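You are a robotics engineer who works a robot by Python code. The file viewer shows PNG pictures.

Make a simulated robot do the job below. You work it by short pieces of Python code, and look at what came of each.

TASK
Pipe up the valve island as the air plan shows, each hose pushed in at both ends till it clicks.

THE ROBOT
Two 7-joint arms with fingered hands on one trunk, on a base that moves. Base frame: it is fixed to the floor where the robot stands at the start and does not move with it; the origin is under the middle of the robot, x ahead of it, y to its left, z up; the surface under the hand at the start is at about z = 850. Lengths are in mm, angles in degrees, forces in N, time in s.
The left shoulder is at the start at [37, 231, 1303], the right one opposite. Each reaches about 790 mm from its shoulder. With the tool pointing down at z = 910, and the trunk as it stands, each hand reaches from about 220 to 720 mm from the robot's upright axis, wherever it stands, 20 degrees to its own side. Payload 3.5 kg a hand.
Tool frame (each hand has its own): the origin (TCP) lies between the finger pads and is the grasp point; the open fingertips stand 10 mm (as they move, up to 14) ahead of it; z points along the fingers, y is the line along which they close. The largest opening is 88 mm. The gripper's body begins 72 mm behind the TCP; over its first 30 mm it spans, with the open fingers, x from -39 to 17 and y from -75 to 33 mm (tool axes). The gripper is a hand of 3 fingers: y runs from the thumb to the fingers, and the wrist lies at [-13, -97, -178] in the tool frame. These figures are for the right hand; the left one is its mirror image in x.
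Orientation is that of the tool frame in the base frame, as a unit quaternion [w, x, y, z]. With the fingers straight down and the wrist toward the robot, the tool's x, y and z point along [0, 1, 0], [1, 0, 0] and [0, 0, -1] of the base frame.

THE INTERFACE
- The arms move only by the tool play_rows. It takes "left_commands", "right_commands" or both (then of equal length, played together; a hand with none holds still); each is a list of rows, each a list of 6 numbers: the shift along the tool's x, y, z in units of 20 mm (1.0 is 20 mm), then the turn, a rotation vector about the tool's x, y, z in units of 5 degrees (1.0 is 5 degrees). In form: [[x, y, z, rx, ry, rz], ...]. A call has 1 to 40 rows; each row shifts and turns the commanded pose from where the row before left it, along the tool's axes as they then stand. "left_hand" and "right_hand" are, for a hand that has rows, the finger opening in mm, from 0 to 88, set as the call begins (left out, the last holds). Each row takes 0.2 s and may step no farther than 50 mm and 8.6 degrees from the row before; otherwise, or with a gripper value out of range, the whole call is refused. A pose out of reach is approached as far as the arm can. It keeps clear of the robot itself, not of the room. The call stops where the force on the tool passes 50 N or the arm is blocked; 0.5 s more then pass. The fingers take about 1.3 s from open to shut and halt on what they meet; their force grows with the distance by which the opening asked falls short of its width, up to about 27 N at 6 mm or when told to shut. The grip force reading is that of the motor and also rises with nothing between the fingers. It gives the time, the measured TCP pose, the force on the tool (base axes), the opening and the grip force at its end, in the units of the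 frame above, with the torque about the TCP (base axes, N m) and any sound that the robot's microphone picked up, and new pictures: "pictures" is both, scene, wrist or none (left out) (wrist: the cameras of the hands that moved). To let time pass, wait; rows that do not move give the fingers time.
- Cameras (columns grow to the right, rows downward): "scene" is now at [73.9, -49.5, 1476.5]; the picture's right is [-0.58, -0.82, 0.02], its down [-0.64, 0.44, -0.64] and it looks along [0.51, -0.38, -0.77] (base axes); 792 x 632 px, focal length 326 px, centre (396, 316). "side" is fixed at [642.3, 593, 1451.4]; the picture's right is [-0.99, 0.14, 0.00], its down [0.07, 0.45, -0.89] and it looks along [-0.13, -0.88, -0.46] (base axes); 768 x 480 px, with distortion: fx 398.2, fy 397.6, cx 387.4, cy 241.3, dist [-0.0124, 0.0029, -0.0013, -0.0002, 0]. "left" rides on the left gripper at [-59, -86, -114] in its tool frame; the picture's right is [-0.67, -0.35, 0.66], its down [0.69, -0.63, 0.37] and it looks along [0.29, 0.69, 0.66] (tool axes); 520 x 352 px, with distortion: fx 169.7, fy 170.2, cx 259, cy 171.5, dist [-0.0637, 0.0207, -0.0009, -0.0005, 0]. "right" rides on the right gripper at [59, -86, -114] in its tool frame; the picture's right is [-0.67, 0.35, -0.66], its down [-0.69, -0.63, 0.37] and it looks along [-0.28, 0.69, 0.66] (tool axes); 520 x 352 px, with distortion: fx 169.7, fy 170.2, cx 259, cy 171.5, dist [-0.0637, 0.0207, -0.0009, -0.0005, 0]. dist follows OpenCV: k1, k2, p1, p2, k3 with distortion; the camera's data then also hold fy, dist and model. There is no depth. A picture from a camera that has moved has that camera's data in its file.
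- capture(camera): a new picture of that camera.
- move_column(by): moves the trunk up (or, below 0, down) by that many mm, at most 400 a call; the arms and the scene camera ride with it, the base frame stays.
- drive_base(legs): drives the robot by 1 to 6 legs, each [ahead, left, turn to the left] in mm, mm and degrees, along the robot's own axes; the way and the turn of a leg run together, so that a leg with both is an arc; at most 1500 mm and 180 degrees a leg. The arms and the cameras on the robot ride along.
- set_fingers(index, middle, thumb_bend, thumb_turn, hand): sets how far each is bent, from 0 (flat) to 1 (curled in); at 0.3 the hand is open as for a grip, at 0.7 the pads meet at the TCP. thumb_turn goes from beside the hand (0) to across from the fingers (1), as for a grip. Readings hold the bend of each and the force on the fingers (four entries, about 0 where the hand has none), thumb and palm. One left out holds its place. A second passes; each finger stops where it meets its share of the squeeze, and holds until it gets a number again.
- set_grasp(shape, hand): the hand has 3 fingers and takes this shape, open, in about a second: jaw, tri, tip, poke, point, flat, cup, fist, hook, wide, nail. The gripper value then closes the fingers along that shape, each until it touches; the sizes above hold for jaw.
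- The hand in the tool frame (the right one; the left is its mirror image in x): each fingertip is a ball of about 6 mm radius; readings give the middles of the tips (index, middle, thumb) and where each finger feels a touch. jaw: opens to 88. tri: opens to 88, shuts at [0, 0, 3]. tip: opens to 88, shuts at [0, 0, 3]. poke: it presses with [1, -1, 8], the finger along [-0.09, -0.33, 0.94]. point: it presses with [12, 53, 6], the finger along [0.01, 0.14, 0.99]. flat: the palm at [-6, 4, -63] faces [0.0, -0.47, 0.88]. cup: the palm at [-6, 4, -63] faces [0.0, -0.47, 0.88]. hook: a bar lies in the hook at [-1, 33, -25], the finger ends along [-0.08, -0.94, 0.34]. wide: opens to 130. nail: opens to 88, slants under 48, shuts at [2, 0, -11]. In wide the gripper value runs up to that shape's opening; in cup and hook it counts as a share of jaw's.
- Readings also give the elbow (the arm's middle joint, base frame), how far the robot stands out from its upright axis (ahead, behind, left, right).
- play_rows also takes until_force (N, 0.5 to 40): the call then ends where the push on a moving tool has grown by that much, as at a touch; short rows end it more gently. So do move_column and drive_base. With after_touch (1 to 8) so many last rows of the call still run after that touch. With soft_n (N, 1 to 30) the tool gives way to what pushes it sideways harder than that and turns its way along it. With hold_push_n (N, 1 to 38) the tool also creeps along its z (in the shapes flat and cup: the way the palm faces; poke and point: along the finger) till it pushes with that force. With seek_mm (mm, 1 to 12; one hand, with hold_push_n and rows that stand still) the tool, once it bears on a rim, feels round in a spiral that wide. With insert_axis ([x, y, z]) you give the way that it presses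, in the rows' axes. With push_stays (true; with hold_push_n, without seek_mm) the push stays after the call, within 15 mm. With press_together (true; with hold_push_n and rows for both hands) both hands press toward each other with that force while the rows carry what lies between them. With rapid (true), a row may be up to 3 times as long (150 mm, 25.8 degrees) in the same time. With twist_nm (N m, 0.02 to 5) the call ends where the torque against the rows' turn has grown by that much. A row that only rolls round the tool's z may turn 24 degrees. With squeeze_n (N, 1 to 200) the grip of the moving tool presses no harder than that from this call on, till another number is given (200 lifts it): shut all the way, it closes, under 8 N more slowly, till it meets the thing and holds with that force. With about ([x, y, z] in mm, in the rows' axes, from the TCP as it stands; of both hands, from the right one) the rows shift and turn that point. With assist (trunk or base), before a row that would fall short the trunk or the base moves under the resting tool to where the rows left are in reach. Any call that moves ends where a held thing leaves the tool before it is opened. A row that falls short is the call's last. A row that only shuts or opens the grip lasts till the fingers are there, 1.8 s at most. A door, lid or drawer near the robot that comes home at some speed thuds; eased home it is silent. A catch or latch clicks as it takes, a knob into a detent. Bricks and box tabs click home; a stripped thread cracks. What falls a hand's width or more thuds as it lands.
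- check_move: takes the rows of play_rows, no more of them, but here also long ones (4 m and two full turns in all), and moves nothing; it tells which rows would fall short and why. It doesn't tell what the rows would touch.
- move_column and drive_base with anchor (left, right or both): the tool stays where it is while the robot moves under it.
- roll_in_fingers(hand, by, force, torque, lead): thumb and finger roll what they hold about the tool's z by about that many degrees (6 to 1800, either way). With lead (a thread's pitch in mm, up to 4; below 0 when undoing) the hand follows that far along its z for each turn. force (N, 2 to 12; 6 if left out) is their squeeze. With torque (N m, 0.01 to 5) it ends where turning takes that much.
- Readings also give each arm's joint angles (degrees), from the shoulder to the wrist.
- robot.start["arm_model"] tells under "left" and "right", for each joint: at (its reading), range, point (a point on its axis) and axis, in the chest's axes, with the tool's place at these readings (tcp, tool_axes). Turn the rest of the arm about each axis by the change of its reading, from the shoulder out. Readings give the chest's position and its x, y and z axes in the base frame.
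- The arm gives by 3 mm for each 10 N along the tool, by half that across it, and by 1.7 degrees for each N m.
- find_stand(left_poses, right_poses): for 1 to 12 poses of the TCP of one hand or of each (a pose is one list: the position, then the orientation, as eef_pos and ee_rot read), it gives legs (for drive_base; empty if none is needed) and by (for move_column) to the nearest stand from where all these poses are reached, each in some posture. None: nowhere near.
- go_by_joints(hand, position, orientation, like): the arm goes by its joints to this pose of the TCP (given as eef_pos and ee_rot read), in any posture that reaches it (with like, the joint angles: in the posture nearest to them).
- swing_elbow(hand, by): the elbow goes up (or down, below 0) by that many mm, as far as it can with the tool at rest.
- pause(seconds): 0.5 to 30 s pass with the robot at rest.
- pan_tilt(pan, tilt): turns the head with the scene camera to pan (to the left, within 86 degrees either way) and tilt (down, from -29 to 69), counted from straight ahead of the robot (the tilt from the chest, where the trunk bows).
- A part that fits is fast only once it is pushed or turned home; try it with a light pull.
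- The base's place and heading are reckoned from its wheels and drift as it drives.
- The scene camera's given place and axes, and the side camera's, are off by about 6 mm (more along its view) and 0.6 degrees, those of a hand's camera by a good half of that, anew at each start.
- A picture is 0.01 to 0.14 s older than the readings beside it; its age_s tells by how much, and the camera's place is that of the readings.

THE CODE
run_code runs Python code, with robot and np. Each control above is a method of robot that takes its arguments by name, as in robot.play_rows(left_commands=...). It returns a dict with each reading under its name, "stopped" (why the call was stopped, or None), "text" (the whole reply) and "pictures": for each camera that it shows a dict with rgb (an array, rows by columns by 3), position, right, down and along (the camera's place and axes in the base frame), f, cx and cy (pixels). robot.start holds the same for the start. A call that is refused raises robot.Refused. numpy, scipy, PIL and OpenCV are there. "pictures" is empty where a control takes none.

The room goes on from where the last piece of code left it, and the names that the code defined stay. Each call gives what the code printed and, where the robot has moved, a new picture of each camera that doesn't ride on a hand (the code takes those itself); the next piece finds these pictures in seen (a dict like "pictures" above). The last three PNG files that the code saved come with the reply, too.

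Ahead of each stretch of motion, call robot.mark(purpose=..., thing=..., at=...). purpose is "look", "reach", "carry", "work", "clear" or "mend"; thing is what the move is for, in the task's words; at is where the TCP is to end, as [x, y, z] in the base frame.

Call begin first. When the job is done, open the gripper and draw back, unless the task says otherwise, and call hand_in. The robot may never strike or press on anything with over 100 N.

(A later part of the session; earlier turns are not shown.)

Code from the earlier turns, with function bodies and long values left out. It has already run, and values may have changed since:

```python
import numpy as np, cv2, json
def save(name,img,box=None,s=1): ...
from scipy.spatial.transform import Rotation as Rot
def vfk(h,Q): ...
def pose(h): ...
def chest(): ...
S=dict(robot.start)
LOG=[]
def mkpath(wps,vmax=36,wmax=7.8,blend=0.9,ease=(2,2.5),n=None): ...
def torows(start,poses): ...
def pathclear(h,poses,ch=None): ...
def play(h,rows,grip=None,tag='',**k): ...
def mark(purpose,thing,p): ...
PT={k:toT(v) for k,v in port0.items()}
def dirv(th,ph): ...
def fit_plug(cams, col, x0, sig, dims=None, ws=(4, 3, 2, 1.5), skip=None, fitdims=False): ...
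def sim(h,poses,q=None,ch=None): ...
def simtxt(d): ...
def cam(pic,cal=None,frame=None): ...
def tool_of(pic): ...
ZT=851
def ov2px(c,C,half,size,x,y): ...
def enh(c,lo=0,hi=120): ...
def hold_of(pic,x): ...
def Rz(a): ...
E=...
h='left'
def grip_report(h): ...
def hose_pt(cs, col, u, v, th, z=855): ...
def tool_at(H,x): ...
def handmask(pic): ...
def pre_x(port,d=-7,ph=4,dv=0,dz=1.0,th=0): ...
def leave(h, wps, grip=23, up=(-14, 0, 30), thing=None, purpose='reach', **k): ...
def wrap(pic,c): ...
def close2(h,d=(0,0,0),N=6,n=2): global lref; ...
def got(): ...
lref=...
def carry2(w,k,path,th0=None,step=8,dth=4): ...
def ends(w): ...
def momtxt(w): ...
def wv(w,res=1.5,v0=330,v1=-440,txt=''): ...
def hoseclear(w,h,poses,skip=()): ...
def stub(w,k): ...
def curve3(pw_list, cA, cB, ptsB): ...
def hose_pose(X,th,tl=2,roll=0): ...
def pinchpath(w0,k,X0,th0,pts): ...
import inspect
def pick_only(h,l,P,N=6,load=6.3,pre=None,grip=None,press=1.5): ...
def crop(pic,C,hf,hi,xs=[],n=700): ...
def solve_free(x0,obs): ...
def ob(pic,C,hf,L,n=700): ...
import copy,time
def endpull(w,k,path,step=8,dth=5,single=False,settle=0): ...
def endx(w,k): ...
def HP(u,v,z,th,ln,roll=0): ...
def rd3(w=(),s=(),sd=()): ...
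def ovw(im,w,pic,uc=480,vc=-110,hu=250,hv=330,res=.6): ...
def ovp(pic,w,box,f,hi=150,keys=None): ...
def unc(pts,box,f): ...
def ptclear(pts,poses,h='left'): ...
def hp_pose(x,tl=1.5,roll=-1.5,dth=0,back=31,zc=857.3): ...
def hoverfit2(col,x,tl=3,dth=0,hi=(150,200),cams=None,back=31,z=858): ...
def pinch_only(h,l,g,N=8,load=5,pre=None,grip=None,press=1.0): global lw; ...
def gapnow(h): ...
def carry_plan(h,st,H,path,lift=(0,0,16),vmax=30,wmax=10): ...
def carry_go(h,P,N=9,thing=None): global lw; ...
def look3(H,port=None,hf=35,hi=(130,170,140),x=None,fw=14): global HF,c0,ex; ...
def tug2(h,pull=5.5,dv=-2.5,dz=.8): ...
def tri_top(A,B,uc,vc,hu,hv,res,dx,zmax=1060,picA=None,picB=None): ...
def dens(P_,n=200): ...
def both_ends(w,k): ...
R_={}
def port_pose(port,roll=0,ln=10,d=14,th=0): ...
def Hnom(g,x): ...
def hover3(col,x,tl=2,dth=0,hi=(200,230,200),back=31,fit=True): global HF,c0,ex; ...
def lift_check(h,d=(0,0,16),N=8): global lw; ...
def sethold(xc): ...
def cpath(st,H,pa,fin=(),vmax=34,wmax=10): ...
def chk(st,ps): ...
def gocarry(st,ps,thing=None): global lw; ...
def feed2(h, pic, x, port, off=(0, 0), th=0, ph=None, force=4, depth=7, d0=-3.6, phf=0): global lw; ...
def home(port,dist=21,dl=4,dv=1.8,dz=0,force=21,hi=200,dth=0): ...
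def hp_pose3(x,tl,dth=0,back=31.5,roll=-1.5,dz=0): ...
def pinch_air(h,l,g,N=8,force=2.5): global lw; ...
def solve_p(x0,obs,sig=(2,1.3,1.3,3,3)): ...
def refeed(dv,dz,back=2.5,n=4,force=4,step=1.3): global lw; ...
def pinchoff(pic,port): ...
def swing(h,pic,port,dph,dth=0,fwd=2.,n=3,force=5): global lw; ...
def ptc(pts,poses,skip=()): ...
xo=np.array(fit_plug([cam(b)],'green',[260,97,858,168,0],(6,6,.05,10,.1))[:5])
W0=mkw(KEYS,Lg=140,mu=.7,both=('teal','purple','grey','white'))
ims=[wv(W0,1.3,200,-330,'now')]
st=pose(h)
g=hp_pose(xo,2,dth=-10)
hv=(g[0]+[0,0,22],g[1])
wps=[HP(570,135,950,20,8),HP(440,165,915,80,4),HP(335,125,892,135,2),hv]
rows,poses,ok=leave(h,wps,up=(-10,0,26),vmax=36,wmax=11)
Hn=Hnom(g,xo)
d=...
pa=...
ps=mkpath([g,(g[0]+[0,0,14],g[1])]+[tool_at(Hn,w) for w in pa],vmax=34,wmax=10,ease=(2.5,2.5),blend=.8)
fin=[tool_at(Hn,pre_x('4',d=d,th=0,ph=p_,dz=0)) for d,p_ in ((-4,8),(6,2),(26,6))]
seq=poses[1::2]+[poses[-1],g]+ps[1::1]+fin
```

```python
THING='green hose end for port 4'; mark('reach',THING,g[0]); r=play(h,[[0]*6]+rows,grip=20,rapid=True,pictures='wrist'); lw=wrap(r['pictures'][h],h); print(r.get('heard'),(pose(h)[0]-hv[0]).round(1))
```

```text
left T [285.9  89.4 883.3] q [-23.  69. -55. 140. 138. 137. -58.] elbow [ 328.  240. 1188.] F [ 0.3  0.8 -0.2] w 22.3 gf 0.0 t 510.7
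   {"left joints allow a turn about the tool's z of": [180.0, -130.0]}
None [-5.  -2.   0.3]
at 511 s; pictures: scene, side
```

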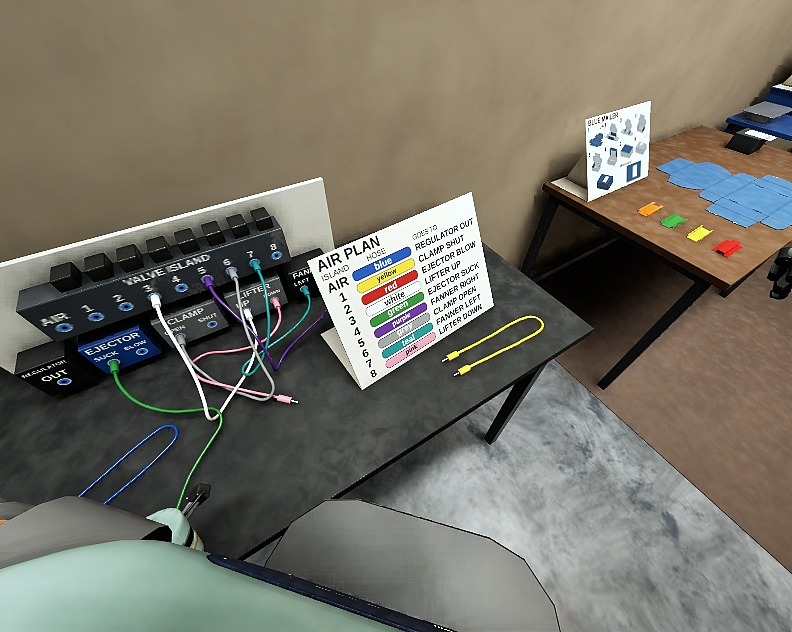

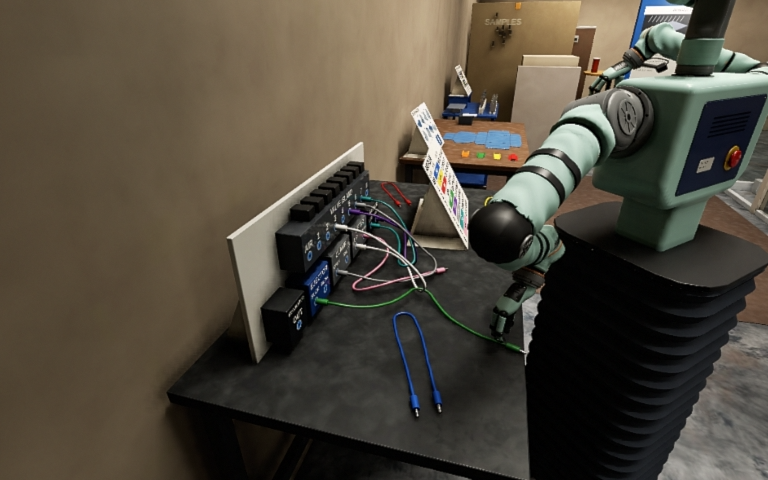

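```python
l,s_,b=got(); c0=xo[:3]-dirv(xo[3],0)*14; HF=(55,55,60); tp=np.array(S[h+'_fingertips']); ex=[(g[0]+g[1]@t,6) for t in tp]
save('a.png',np.hstack([crop(p_,c0,f_,h_,[xo],600) for p_,f_,h_ in zip((l,s_,b),HF,(150,200,170))]))
for d in (25,35,50): q=xo[:3]-dirv(xo[3],xo[4])*d; print(d,q.round(1),hose_pt([cam(l),cam(b)],'green',q[0],q[1],xo[3],q[2]).round(1),hose_pt([cam(l)],'green',q[0],q[1],xo[3],857.3).round(1))
```

```text
25 [283.9  91.4 858. ] [284.6  93.3 858.5] [284.8  94.1 857.3]
35 [293.3  88.1 858. ] [294.   90.  857.2] [294.   89.9 857.3]
50 [307.5  83.2 858. ] [308.1  84.9 855.5] [307.7  83.6 857.3]
at 511 s; pictures: a.png
```

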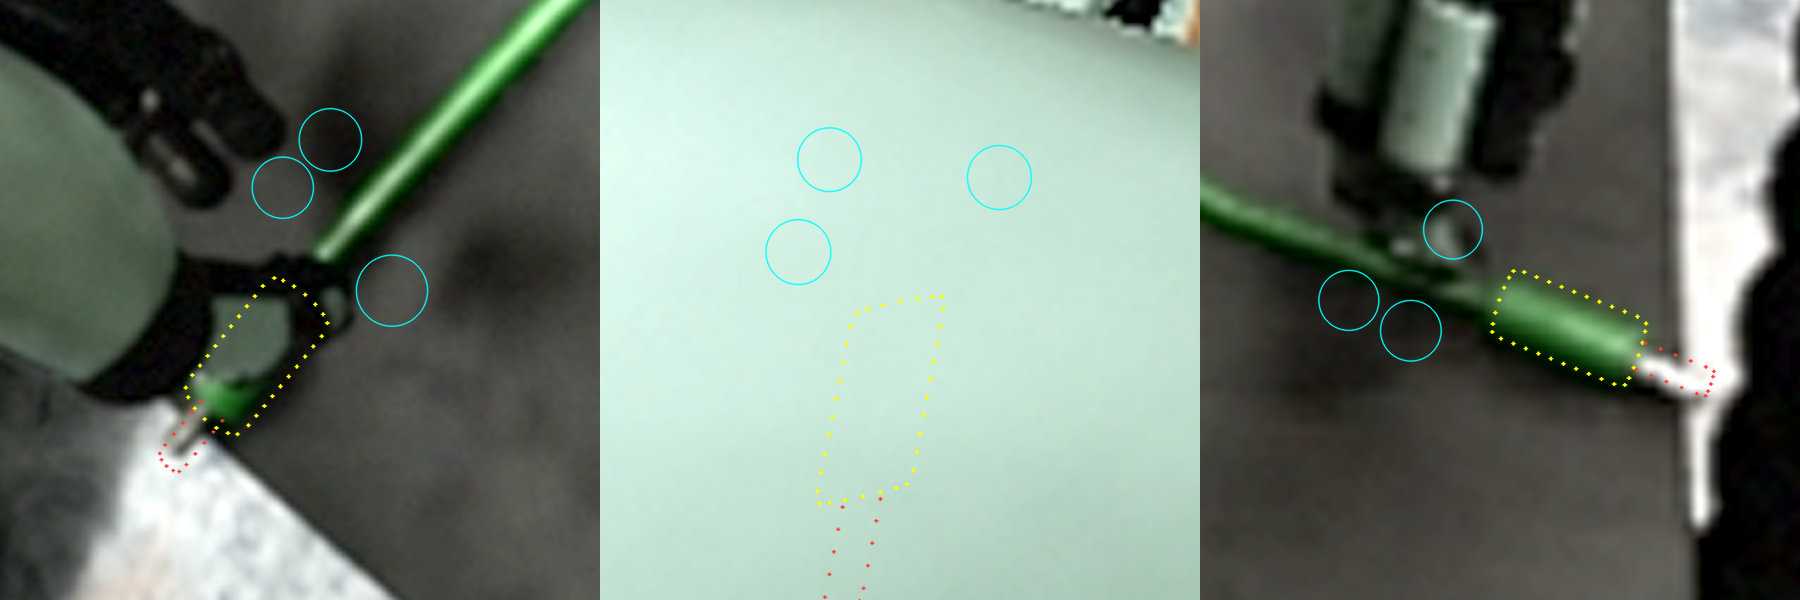

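```python
xp=np.array([262,100.8,858,160.5,0]); g=hp_pose(xp,3,dth=-8,back=31.5); print(pathclear(h,[g]))
if pinch_only(h,l,g,load=4.5,press=.8):
    H=Hnom(g,xp); mark('carry',THING,PT['4']+[-70,0,0]); lift_check(h,(3,2,14))
```

```text
((23, 'table', 6), (23, 'table', 6))
left T [293.5  92.5 860.4] q [-24.  66. -52. 135. 142. 132. -57.] elbow [ 319.  244. 1177.] F [-0.7 -0.4  2.3] w 22.4 gf 0.0 t 513.4
   {'left_touch': [None, None, [-2.9, -18.3, 9.6]], "left joints allow a turn about the tool's z of": [340.0, -190.0], 'a touch in row 8; it went on from row 12': ''}
  F [0.0, 0.1, 3.0] tips [[-4.8, 16.3, 2.7], [8.9, 15.8, 2.8], [-0.5, -16.0, 1.6]] touch-tip [None, None, [-2.4, -2.3, 8.0]]
  off [ 0.5  0.2 -0.6]
left T [292.7  92.9 862.5] q [-24.  66. -52. 135. 142. 132. -57.] elbow [ 319.  244. 1183.] F [-1.4 -1.2  7.2] w 0.0 gf 8.1 t 515.4
   {'left_mean force': [0.11, 0.62, 7.23], 'left_touch': [None, None, [-2.5, -13.1, 10.7]], 'right_mean force': [0.19, 0.31, -0.07], "left joints allow a turn about the tool's z of": [340.0, -190.0]}
  F [0.1, 0.1, 2.6] tips [[-5.9, 5.3, 3.5], [9.0, 4.2, 5.2], [0.6, -9.2, 5.0]] touch-tip [None, None, [-3.1, -3.9, 5.7]]
  gap 14.0 tip heights [7.8, 6.9, 6.3] Fz 7.23
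left T [295.6  96.8 874. ] q [-25.  68. -51. 137. 143. 132. -57.] elbow [ 324.  245. 1189.] F [ 0.1  0.  -0.9] w 0.0 gf 7.4 t 516.4
   {"left joints allow a turn about the tool's z of": [340.0, -190.0]}
  F [0.0, 0.0, 0.0] tips [[-5.9, 4.5, 3.7], [9.8, 3.3, 4.7], [-0.5, -8.7, 5.0]] touch-tip [None, None, None]
  gap 12.7
at 516 s; pictures: scene, side
```

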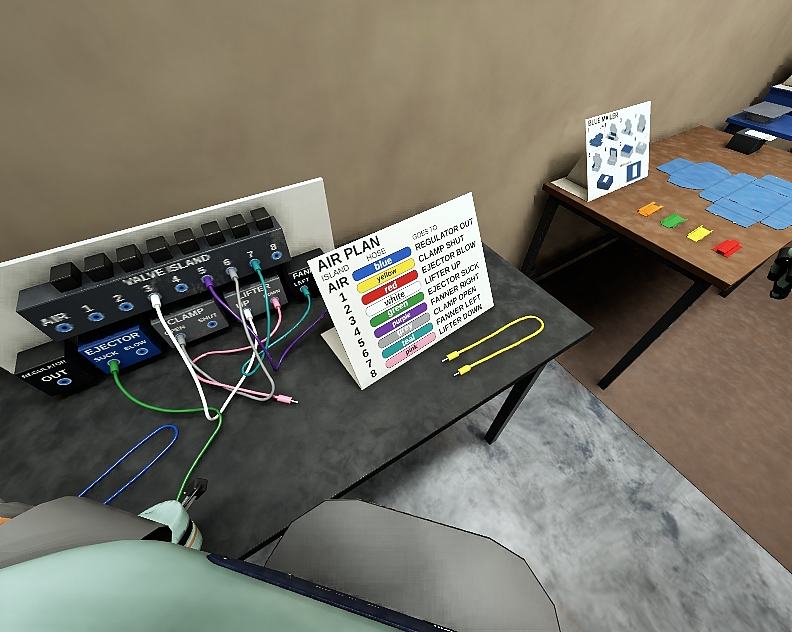

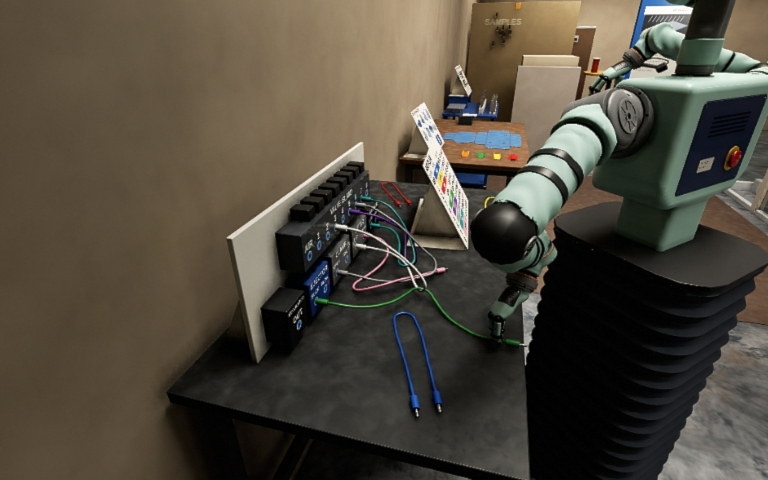

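```python
l,s_,b=got(); x0=look3(H,None,40,(170,230,200),fw=0)
```

```text
nominal [265.3 105.6 870.3 158.    1.6] tip
at 516 s; pictures: a.png
```

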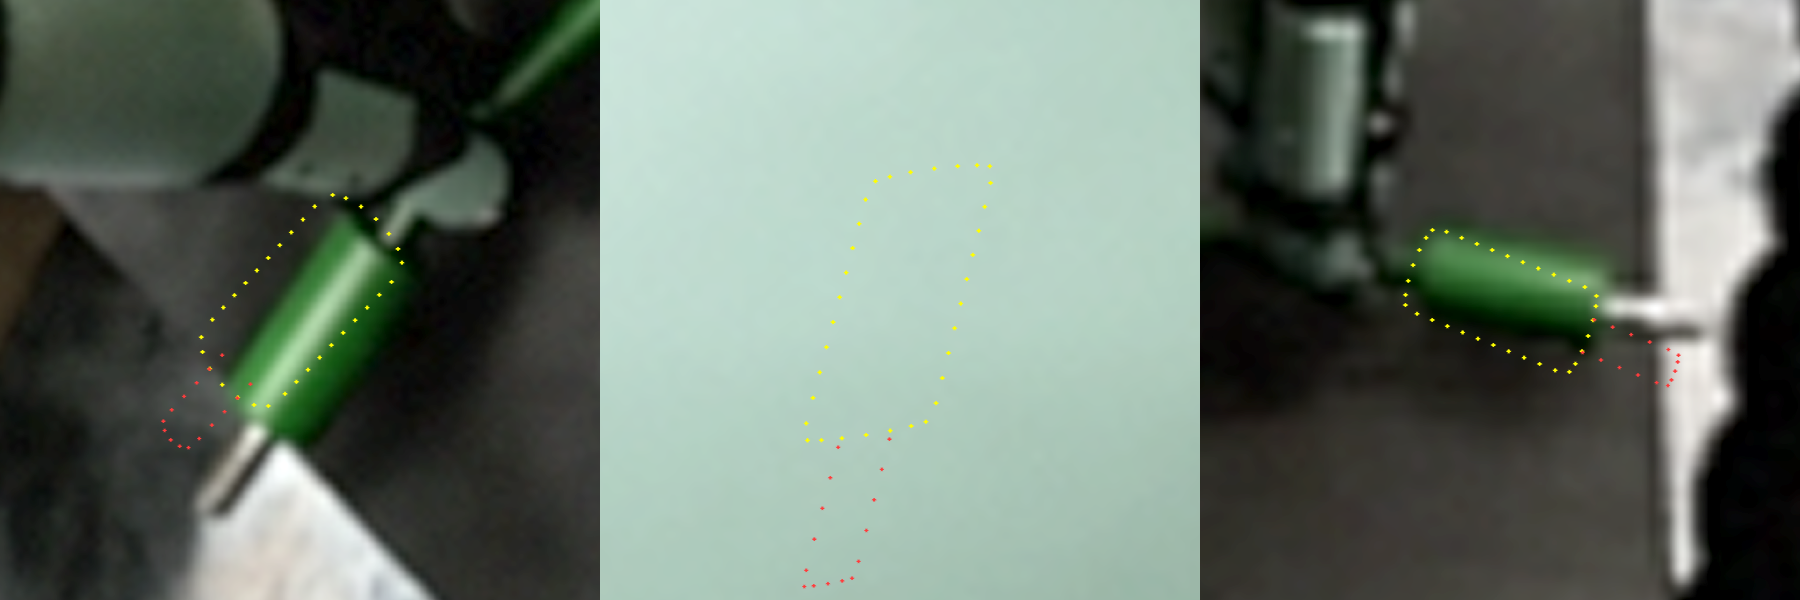

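```python
obs=rd3(w=[('pt',207,508,28,.6),('pt',262,432,13,.8),('pt',385,245,-13,.7),('ln',325,335,.6)],sd=[('pt',1700,325,28,1.),('pt',1605,308,13,.8),('pt',1415,268,-13,1.),('ln',1510,288,.6)])
xc=solve_free(x0,obs); H,st=sethold(xc); print(S[h+'_bend'],[LOG[i][1]['left_bend'] for i in range(-12,0)])
a=H['a']; print('axis at x=9,0,-6',[(H['C']+a*(x-H['C'][0])/a[0]).round(1) for x in (9,0,-6)])
print(curve3([ov2px(cam(l),c0,40,600,*p) for p in [(400,220),(490,105),(540,60),(590,15)]],cam(l),cam(b),[ov2px(cam(b),c0,48,600,*p) for p in [(215,268),(100,245),(0,225),(-100,190)]]).round(1))
p,R=tool_of(l); X=curve3([ov2px(cam(l),c0,40,600,*p_) for p_ in [(400,220),(490,105),(540,60),(590,15)]],cam(l),cam(b),[ov2px(cam(b),c0,48,600,*p_) for p_ in [(215,268),(100,245),(0,225),(-100,190)]]); print(((X[:,:3]-p)@R).round(1))
save('b.png',np.hstack([cv2.resize(enh(cam(l),0,120)['rgb'][120:300,200:380],None,fx=4,fy=4,interpolation=cv2.INTER_CUBIC),cv2.resize(enh(cam(b),0,120)['rgb'][300:372,465:537],None,fx=10,fy=10,interpolation=cv2.INTER_CUBIC)]))
```

```text
x [263.  100.3 868.6 172.5   5.1] sd [0.3 0.4 0.4 1.3 1.3] res [ 0.2  0.2  1.3 -2.5 -1.5  2.2 -0.1 -0.8 -0.5 -1.7 -0.8  2.7  0.9 -0. ]
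hold [ 31.1 -11.5   6.5] [ 0.9 -0.3 -0.1]
[0.67, 0.7, 0.16, 1.0] [[0.68, 0.7, 0.7, 1.0], [0.68, 0.7, 0.7, 1.0], [0.68, 0.71, 0.7, 1.0], [0.68, 0.71, 0.7, 1.0], [0.68, 0.71, 0.7, 1.0], [0.68, 0.71, 0.7, 1.0], [0.67, 0.71, 0.7, 1.0], [0.68, 0.71, 0.7, 1.0], [0.61, 0.61, 0.6, 1.0], [0.61, 0.61, 0.6, 1.0], [0.67, 0.69, 0.7, 1.0], [0.67, 0.7, 0.16, 1.0]]
axis at x=9,0,-6 [array([ 9. , -3.7,  7.7]), array([ 0. , -0.5,  8.1]), array([-6. ,  1.6,  8.5])]
[[281.5  97.7 867.5   0. ]
 [300.1  94.  865.    0. ]
 [308.2  91.1 863.    0.1]
 [316.1  88.3 861.    0.1]]
[[ 13.4  -5.5   6.9]
 [ -5.   -0.3   8.6]
 [-13.5   0.8  10.2]
 [-22.    1.8  11.8]]
at 516 s; pictures: b.png
```

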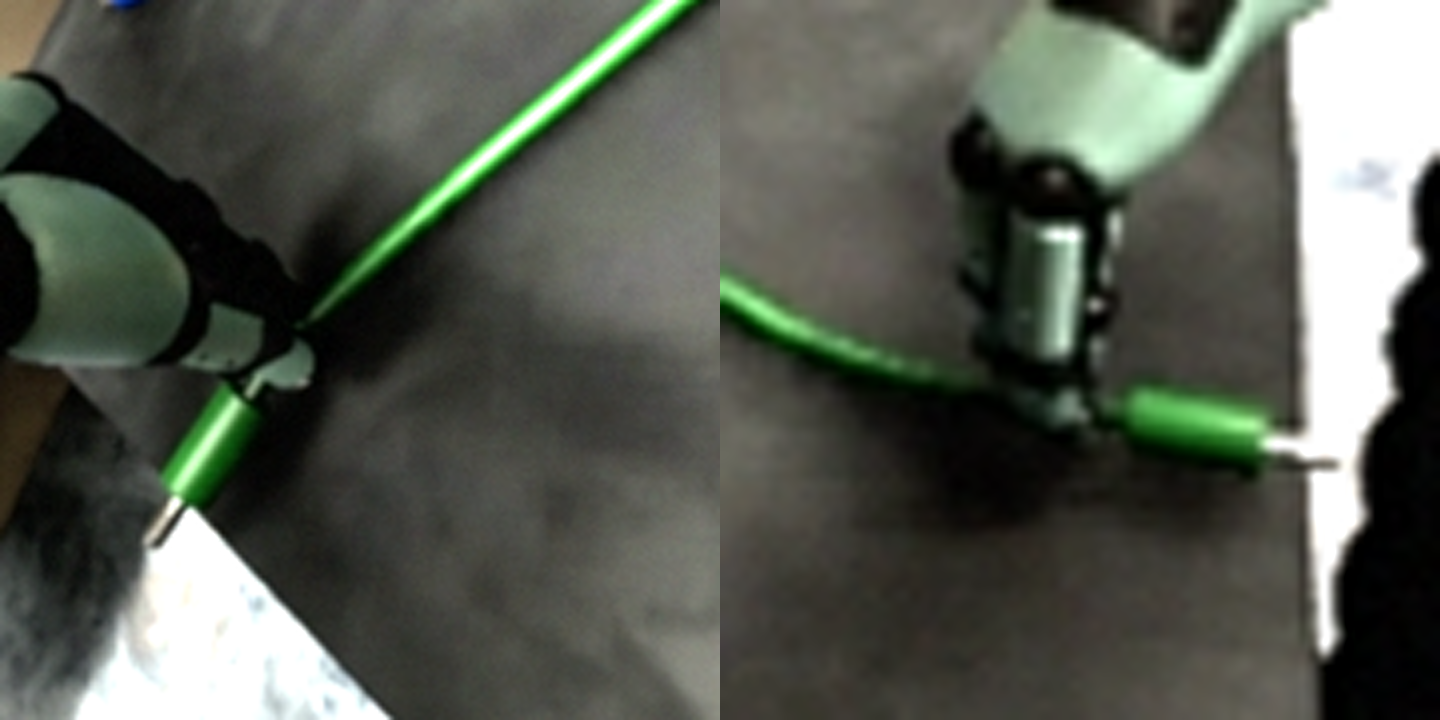

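```python
st=tool_of(l); e=HP(316,108,864,142,2,0.5); ps=mkpath([st,(st[0]+[10,6,-1],Rz(-5)@st[1]),e],vmax=12,wmax=5,ease=(1.5,2)); print(simtxt(sim(h,ps)))
mark('mend','green hose end: grip anew',e[0]); r=play(h,torows(st,ps),until_force=3)
r=play(h,[[0]*6]*2,grip=21,pictures='wrist'); lw=wrap(r['pictures'][h],h); grip_report(h); print(S[h+'_bend'])
```

```text
err 0.000 arm 165(row 3) hand 24 self 84 limit 7 q4min 134 q6min 116 dq 6 end [-29, 72, -49, 135, 145, 117, -56]
left T [315.8 107.4 864.8] q [-29.  72. -49. 135. 145. 116. -56.] elbow [ 323.  258. 1212.] F [-0.2  0.   1.1] w 0.0 gf 8.0 t 518.0
   {"left joints allow a turn about the tool's z of": [330.0, -140.0]}
left T [315.9 107.1 864.6] q [-29.  72. -49. 135. 145. 116. -56.] elbow [ 323.  258. 1212.] F [ 0.2  0.2 -0.5] w 20.7 gf 0.1 t 519.2
   {'left_mean force': [0.32, -0.01, 0.21], 'right_mean force': [0.03, -0.02, 0.0], "left joints allow a turn about the tool's z of": [330.0, -140.0]}
  F [0.0, 0.0, 0.0] tips [[-5.3, 15.7, 3.8], [8.8, 16.6, 2.6], [-0.5, -17.9, 3.4]] touch-tip [None, None, None]
[0.6, 0.6, 0.6, 1.0]
at 519 s; pictures: scene, side
```

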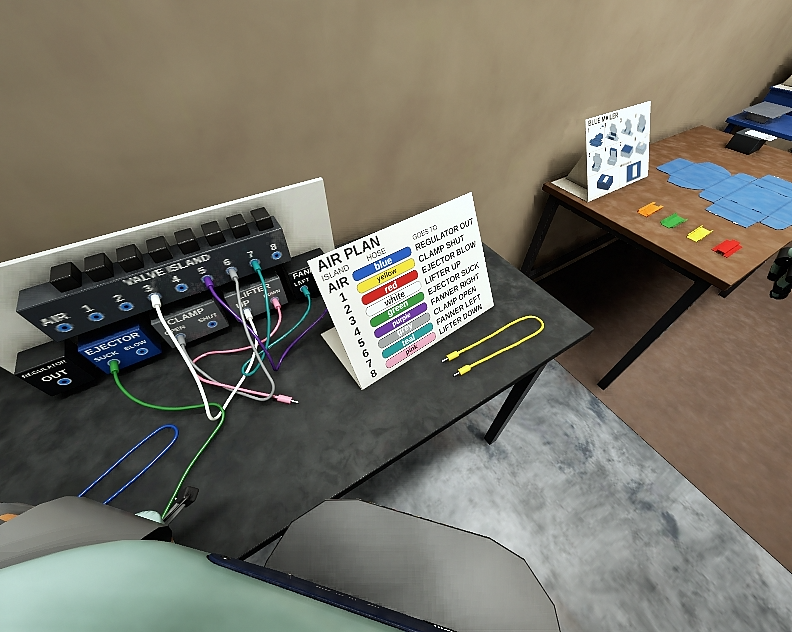

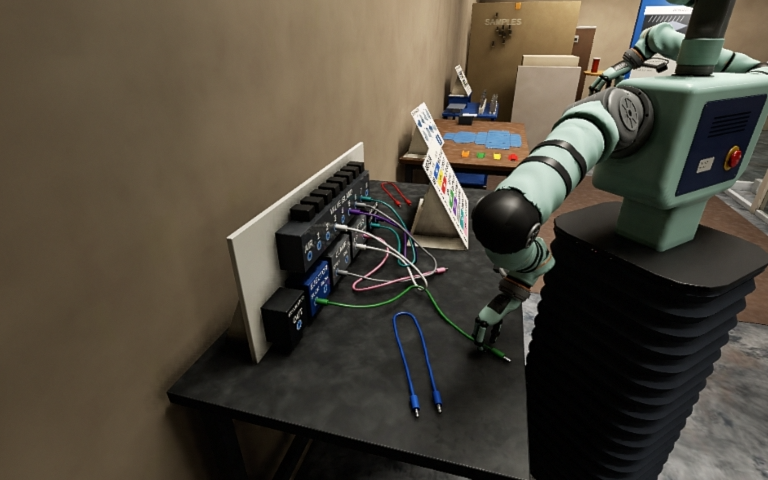

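```python
l,s_,b=got(); xq=np.array(fit_plug([cam(l),cam(b)],'green',[287,117,858,155,0],(7,7,1,12,2),skip=handmask(l))[:5]); print(xq.round(1),hold_of(l,xq))
c0=xq[:3]-dirv(xq[3],0)*14; HF=(50,50,55); ex=[]
save('a.png',np.hstack([crop(p_,c0,f_,h_,[xq],600) for p_,f_,h_ in zip((l,s_,b),HF,(150,200,170))]))
for d in (25,40,55): q=xq[:3]-dirv(xq[3],xq[4])*d; print(d,q.round(1),hose_pt([cam(l),cam(b)],'green',q[0],q[1],xq[3],q[2]).round(1))
```

```text
[291.6 118.6 852.9 135.    9.3] {'C': array([25.6, -6.4, 11.9]), 'a': array([ 1. ,  0.1, -0.1])}
25 [309.1 101.2 848.9] [307.5  99.6 842.7]
40 [319.5  90.7 846.5] [323.1  94.3 849.1]
55 [330.   80.3 844.1] [327.2  77.4 841.3]
at 519 s; pictures: a.png
```

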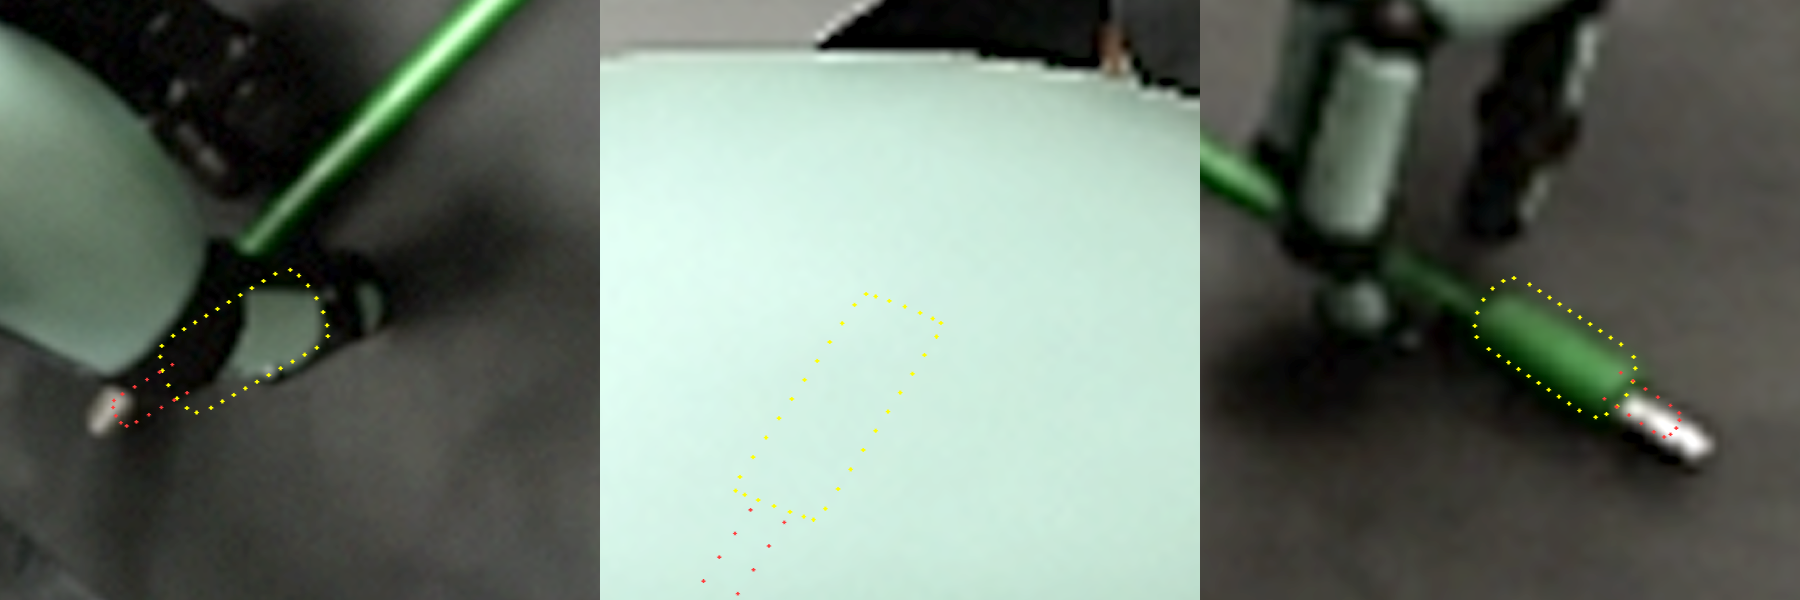

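```python
obs=rd3(w=[('pt',97,428,28,.7),('ln',250,243,.7)],sd=[('pt',1705,452,28,.9),('pt',1618,398,13,.8),('pt',1488,305,-13,.9),('ln',1405,268,.8)])
xq=solve_free(np.array([289,127,858,147,0.]),obs); print(hold_of(l,xq))
X=curve3([ov2px(cam(l),c0,50,600,*p_) for p_ in [(250,243),(300,195),(370,128),(440,62),(500,5)]],cam(l),cam(b),[ov2px(cam(b),c0,55,600,*p_) for p_ in [(288,305),(205,268),(80,205),(0,152),(-100,80)]]); print(X.round(1)); p,R=tool_of(l); print(((X[:,:3]-p)@R).round(1))
```

```text
x [291.4 128.1 858.8 148.9  -2.1] sd [0.4 0.5 0.4 1.  1. ] res [ 0.8 -0.2 -0.7 -2.1 -1.9  0.7 -0.2  1.7  3.1  1. ]
{'C': array([31.8,  0.9,  6.2]), 'a': array([ 1. , -0.1,  0.1])}
[[308.  116.9 860.    0.1]
 [318.1 110.8 858.    0. ]
 [331.8 102.2 855.5   0.1]
 [344.8  93.  854.    0. ]
 [355.2  85.  853.5   0. ]]
[[ 11.9   2.3   4.3]
 [  0.1   3.8   5.8]
 [-16.1   5.6   7.8]
 [-31.9   6.4   8.7]
 [-45.1   6.6   8.7]]
at 519 s; pictures: none, as the robot has not moved
```

```python
def pinch2(h,l,g,N=8,load=6.5,force=3):
    global lw
    st=tool_of(l); z0=st[0][2]-g[0][2]; ps=[]
    if z0>12: ps+=mkpath([st,(g[0]+[0,0,8],g[1])],vmax=7,wmax=3,ease=(1,1))
    else: ps+=[((st[0]+g[0])/2+[0,0,z0/2],Rot.from_matrix(np.array([st[1],g[1]])).mean().as_matrix())]
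    ps+=[(g[0]+[0,0,z],g[1]) for z in ([4.5] if z0>12 else [])+[2.4,1,-.3,-1.6,-2.9,-4.2]]
    r=play(h,torows(st,ps),until_force=force); grip_report(h); p=pose(h)[0]; Fz=S[h+'_ft_force'][2]; print('  off',(p-g[0]).round(1))
    if p[2]>g[0][2]+2.5: print('stopped high'); return False
    d=(g[0]-p)*[1,1,0]; d=d*(np.linalg.norm(d)>1.2)*.6; dz=-float(np.clip((load-Fz)/3,0,2.4))
    close2(h,d+[0,0,dz],N,n=3); lw=lref; tp=np.array(S[h+'_fingertips']); gap=gapnow(h)
    p,R=pose(h); print('  dz',round(dz,1),'gap',round(gap,1),'tip heights',[(round(float((p+R@t)[2]-ZT),1)) for t in tp],'Fz',S[h+'_mean force'][2],'bend',S[h+'_bend']); return 12.3<gap<17.5
xp=np.array([291.6,128.0,858,149,0]); g=hp_pose(xp,2,roll=.5,dth=6,back=31); print(simtxt(sim(h,[g])))
if pinch2(h,l,g):
    H=Hnom(g,xp); mark('carry',THING,PT['4']+[-70,0,0]); lift_check(h,(3,2,14)); print(S[h+'_bend'])
```

```text
err 0.000 arm 162(row 0) hand 21 self 116 limit 9 q4min 132 q6min 117 dq 9 end [-30, 71, -43, 133, 154, 118, -50]
left T [320.7 114.  860.6] q [-30.  71. -42. 133. 154. 118. -50.] elbow [ 318.  256. 1210.] F [-0.3 -0.3  1. ] w 20.6 gf 0.1 t 520.9
  STOPPED stopped in row 6 (left hand): the force on the tool changed by as much as was asked; the commanded pose now lies on the row's line, as far along as the tool got
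   {'left_touch': [[-7.6, 16.9, 10.4], None, None], "left joints allow a turn about the tool's z of": [340.0, -130.0], 'stopped in row 6 (left hand)': "the force on the tool changed by as much as was asked; the commanded pose now lies on the row's line, as far along as the tool got"}
  F [0.8, 0.0, 0.0] tips [[-4.5, 16.4, 2.7], [8.8, 16.6, 2.6], [-0.5, -17.9, 3.4]] touch-tip [[-3.1, 0.5, 7.7], None, None]
  off [ 1.3 -0.2 -0.3]
left T [317.3 115.  860.5] q [-31.  71. -42. 133. 154. 117. -50.] elbow [ 318.  258. 1213.] F [1.6 2.1 6.6] w 0.0 gf 7.9 t 522.2
   {'left_mean force': [1.84, 1.13, 7.49], 'left_touch': [None, None, [-2.6, -14.2, 11.6]], 'right_mean force': [-0.04, -0.03, -0.17], "left joints allow a turn about the tool's z of": [340.0, -210.0]}
  F [0.0, 0.1, 5.6] tips [[-5.1, 5.3, 3.4], [10.9, 4.7, 4.0], [0.1, -10.1, 4.0]] touch-tip [None, None, [-2.7, -4.1, 7.6]]
  dz -1.8 gap 15.1 tip heights [5.9, 5.8, 5.6] Fz 7.49 bend [0.67, 0.7, 0.7, 1.0]
left T [321.  115.5 872.9] q [-32.  73. -41. 135. 156. 118. -50.] elbow [ 324.  260. 1222.] F [ 0.3  0.1 -0.5] w 0.0 gf 8.2 t 523.1
   {"left joints allow a turn about the tool's z of": [330.0, -110.0]}
  F [0.0, 0.0, 0.0] tips [[-4.4, 6.1, 4.4], [8.5, 4.9, 3.8], [-1.1, -9.8, 5.0]] touch-tip [None, None, None]
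  gap 15.4
[0.66, 0.7, 0.7, 1.0]
at 523 s; pictures: scene, side
```

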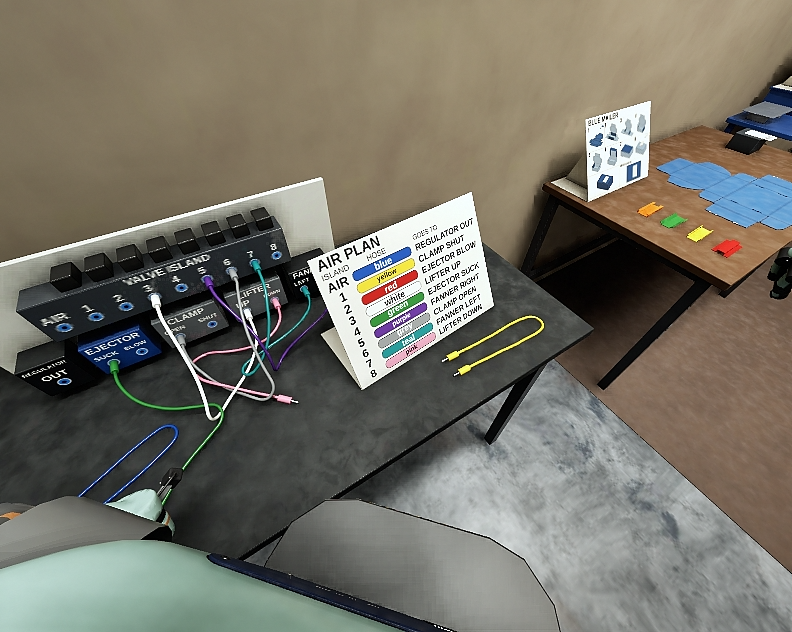

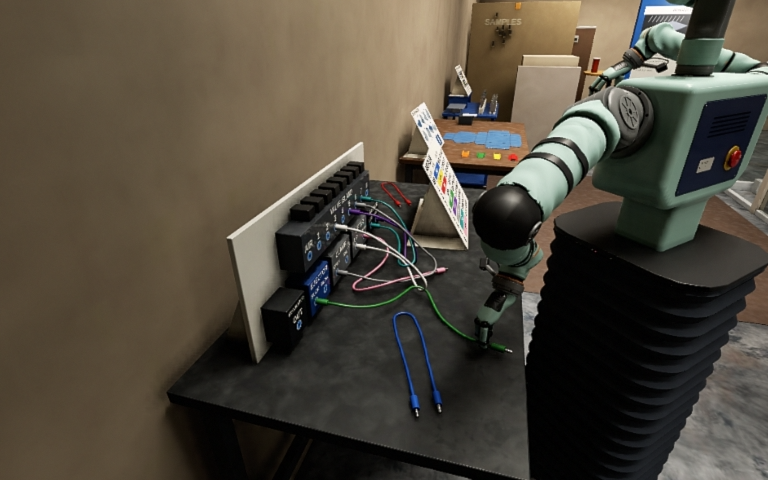

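```python
l,s_,b=got(); x0=look3(H,None,40,(170,230,200),fw=0)
```

```text
nominal [290.4 123.2 868.6 160.3   0.8] tip
at 523 s; pictures: a.png
```

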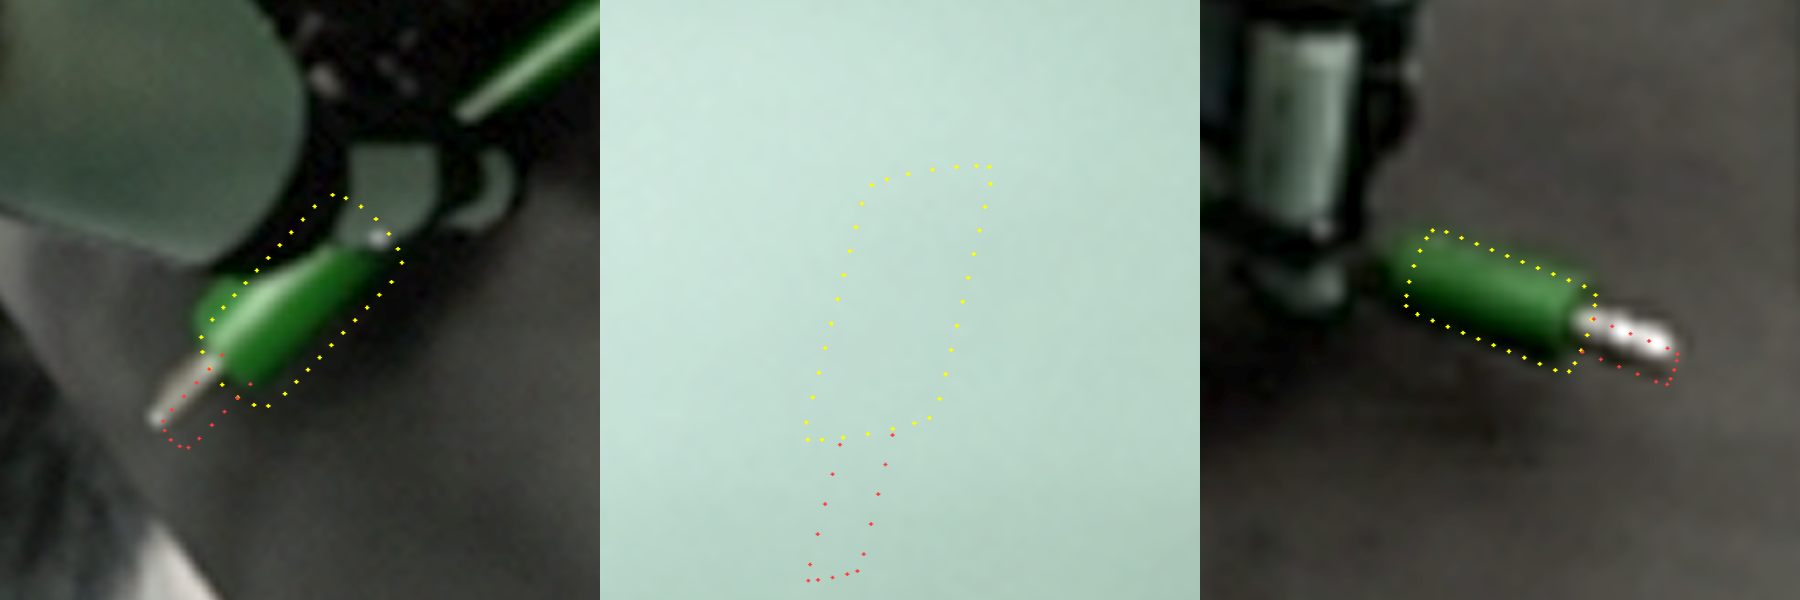

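```python
obs=rd3(w=[('pt',152,424,28,.6),('pt',218,362,13,.8),('ln',300,292,.6)],sd=[('pt',1675,348,28,1.),('pt',1573,320,13,.8),('pt',1392,262,-13,1.),('ln',1490,292,.6)])
port='4'; xc=solve_p(x0,obs,sig=(4,4,4,8,8)); H,st=sethold(xc)
pa=[(330,140,882,140,5),(440,150,915,72,8),(520,60,975,15,11),(540,-50,1030,-3,13),(620,-81,1032,0,14),pre_x('4',d=-12,th=0,ph=14,dz=-1)]
fin=[pre_x('4',d=-4,th=0,ph=10,dz=0),pre_x('4',d=6,th=0,ph=4,dz=0),pre_x('4',d=26,th=0,ph=8,dz=0)]
ps,ok=cpath(st,H,pa,fin); d=sim(h,ps+[tool_at(H,w) for w in fin]); print(np.round(d['Q']).astype(int)[::2].tolist()); print(chk(st,ps+[tool_at(H,w) for w in fin])[:300])
```

```text
x [291.2 123.5 870.3 161.2   7. ] d [0.9 0.3 1.7 0.9 6.2] res [ 0.9 -0.2  1.8 -1.4 -1.2 -1.  -0.7  0.5 -0.8  4.4  1.2  0.3] tip [-443.1  213.6 -154.3]
hold [30.9 -5.1  3.3] [ 1.  -0.1 -0.1]
24 err 0.429 arm 113(row 23) hand 18 self 120 limit 0 q4min 66 q6min 34 dq 12 end [-66, 147, 3, 66, 29, 66, 33] lean 8.9
  clear (35, 'table', 6) wrist 81.9 
[[-31, 73, -42, 135, 154, 117, -50], [-34, 80, -43, 136, 150, 107, -53], [-37, 87, -44, 136, 145, 93, -55], [-39, 95, -44, 134, 139, 78, -55], [-41, 103, -45, 130, 130, 63, -50], [-42, 110, -44, 127, 117, 51, -43], [-41, 117, -43, 124, 101, 43, -35], [-39, 122, -40, 120, 78, 36, -20], [-40, 130, -31, 118, 60, 34, -6], [-44, 139, -21, 116, 53, 36, 3], [-55, 145, -10, 102, 49, 42, 14], [-66, 147, -3, 86, 44, 50, 20], [-66, 147, -1, 78, 36, 58, 28], [-66, 147, 3, 66, 29, 66, 33]]
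left hand would fall short: row 24, 25, 26, 27 (row 24: joint 1, 2 at its end (1 is at the shoulder); short by 7.0 mm and 1.0 degrees; another posture of the arm reaches the last pose; with assist the robot looks for a place from which the rows are in reach)
left fingertips at the last pose, as now
at 523 s; pictures: scene, side
```

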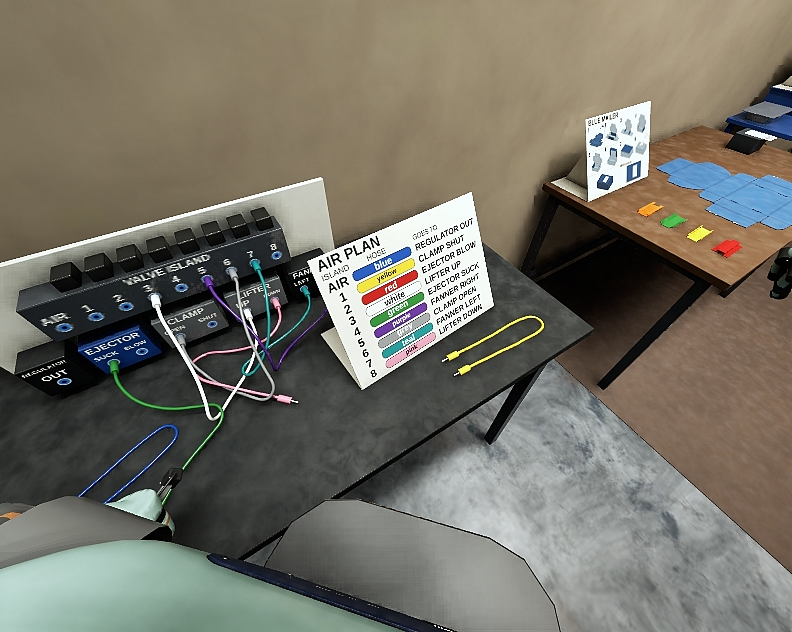

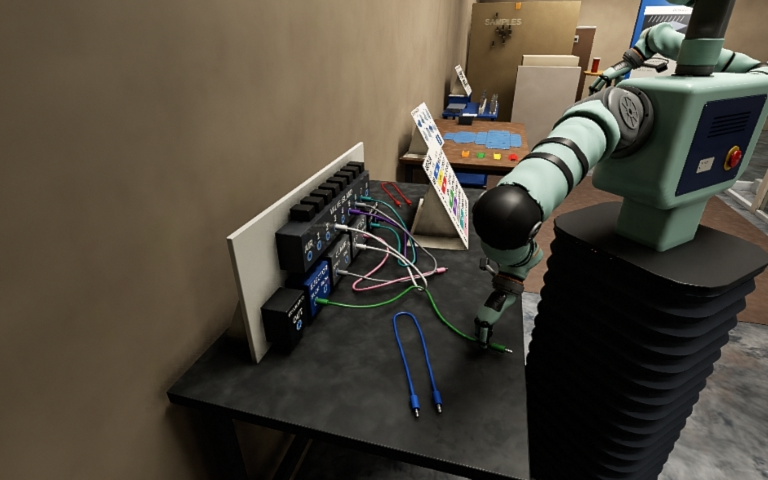

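```python
cands=dict(a=[(340,145,880,138,5),(470,170,900,75,7),(590,130,935,18,10),(615,40,1025,3,12),(615,-45,1058,0,13),(640,-81,1034,0,14)],
 b=[(340,140,880,135,5),(470,140,895,60,7),(575,80,930,8,10),(570,-10,1025,-5,12),(600,-75,1040,-2,13),(640,-81,1030,0,14)],
 c=[(340,130,880,130,5),(450,110,895,50,7),(520,40,950,-5,10),(520,-50,1000,-12,12),(590,-81,1028,-2,13),(640,-81,1028,0,14)])
for nm,pa in cands.items():
    ps,ok=cpath(st,H,pa+[pre_x('4',d=-12,th=0,ph=14,dz=-1)],fin); d=sim(h,ps+[tool_at(H,w) for w in fin]); print(nm,np.round(d['Q']).astype(int)[8::3].tolist(),hoseclear(W0,h,ps,skip=('green',))); print('   ',chk(st,ps+[tool_at(H,w) for w in fin])[:120])
```

```text
25 err 0.442 arm 121(row 24) hand 21 self 121 limit 0 q4min 66 q6min 31 dq 22 end [-66, 145, 8, 67, 23, 62, 37] lean 8.9
  clear (34, 'table', 6) wrist 81.9 
a [[-43, 102, -42, 123, 132, 55, -43], [-43, 108, -39, 111, 100, 37, -23], [-36, 107, -37, 96, 39, 33, 17], [-30, 117, -34, 96, 15, 40, 31], [-33, 125, -20, 101, 10, 36, 43], [-66, 133, 16, 86, 16, 38, 43], [-66, 144, 9, 69, 19, 64, 41]] {}
    every row is in reach
left fingertips at the last pose, as now bent (base frame): [[577.0, -352.0, 1021.0], [589.0, -359
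25 err 0.448 arm 125(row 25) hand 21 self 120 limit 0 q4min 66 q6min 26 dq 32 end [-66, 144, 10, 67, 21, 62, 39] lean 8.9
  clear (34, 'table', 6) wrist 81.9 
b [[-39, 99, -45, 126, 132, 59, -52], [-39, 105, -43, 116, 107, 37, -35], [-31, 107, -41, 103, 48, 26, 8], [-19, 113, -41, 103, 7, 33, 35], [-27, 118, -19, 107, -10, 30, 60], [-66, 130, 22, 86, 8, 36, 49], [-66, 143, 11, 69, 16, 63, 43]] {}
    every row is in reach
left fingertips at the last pose, as now bent (base frame): [[577.0, -352.0, 1021.0], [589.0, -359
26 err 0.446 arm 123(row 26) hand 21 self 119 limit 0 q4min 66 q6min 24 dq 22 end [-66, 145, 9, 67, 22, 62, 38] lean 8.9
  clear (34, 'table', 6) wrist 81.9 
c [[-35, 96, -49, 131, 131, 66, -58], [-35, 103, -48, 123, 113, 43, -49], [-32, 110, -44, 116, 74, 28, -20], [-29, 113, -34, 111, 12, 28, 24], [-39, 118, -9, 113, -6, 24, 53], [-66, 127, 20, 92, 5, 32, 52], [-66, 138, 14, 78, 17, 49, 42]] {}
    every row is in reach
left fingertips at the last pose, as now bent (base frame): [[577.0, -352.0, 1021.0], [589.0, -359
at 523 s; pictures: scene, side
```

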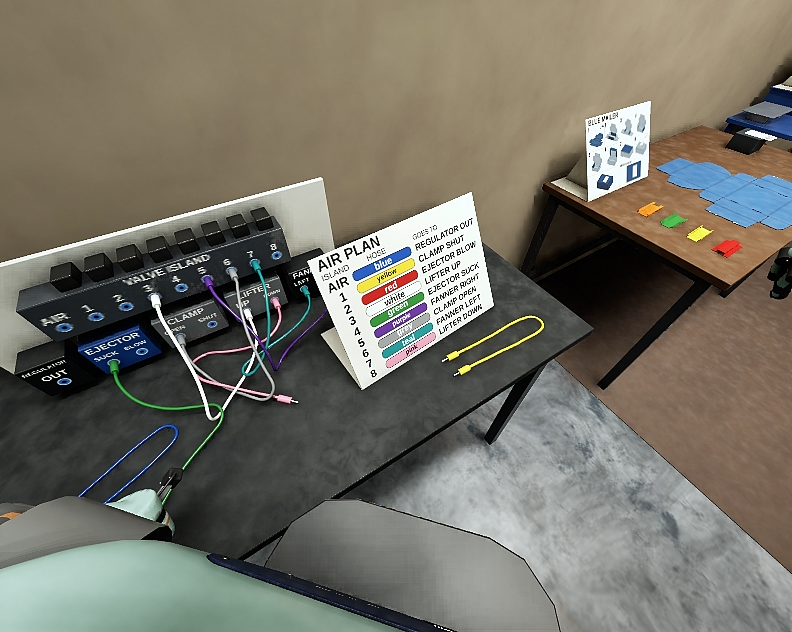

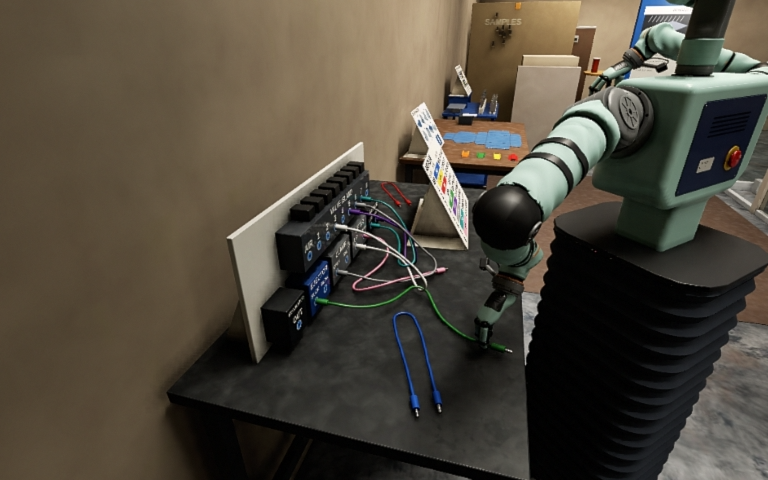

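```python
ps,ok=cpath(st,H,cands['b']+[pre_x('4',d=-12,th=0,ph=14,dz=-1)],fin)
extra=[tool_at(H,w) for w in fin+[pre_x('4',d=36,th=0,ph=8,dz=0)]]; print(chk(st,ps+extra)[:200])
if ok: gocarry(st,ps)
```

```text
25 err 0.448 arm 125(row 25) hand 21 self 120 limit 0 q4min 66 q6min 26 dq 32 end [-66, 144, 10, 67, 21, 62, 39] lean 8.9
  clear (34, 'table', 6) wrist 81.9 
every row is in reach
left fingertips at the last pose, as now bent (base frame): [[586.0, -356.0, 1021.0], [598.0, -363.0, 1023.0], [597.0, -345.0, 1023.0]]
left T [ 637.5  -82.2 1019.2] q [  5.  91. -26.  89. -69.  50.  95.] elbow [ 425.  184. 1305.] F [-1.  -0.4  0.1] w 0.0 gf 8.1 t 529.1
   {"left joints allow a turn about the tool's z of": [240.0, -20.0]}
  F [0.0, 0.0, 0.0] tips [[-4.8, 6.2, 4.9], [8.8, 5.3, 2.8], [-1.2, -8.5, 4.0]] touch-tip [None, None, None]
  gap 14.3 None
at 529 s; pictures: scene, side
```

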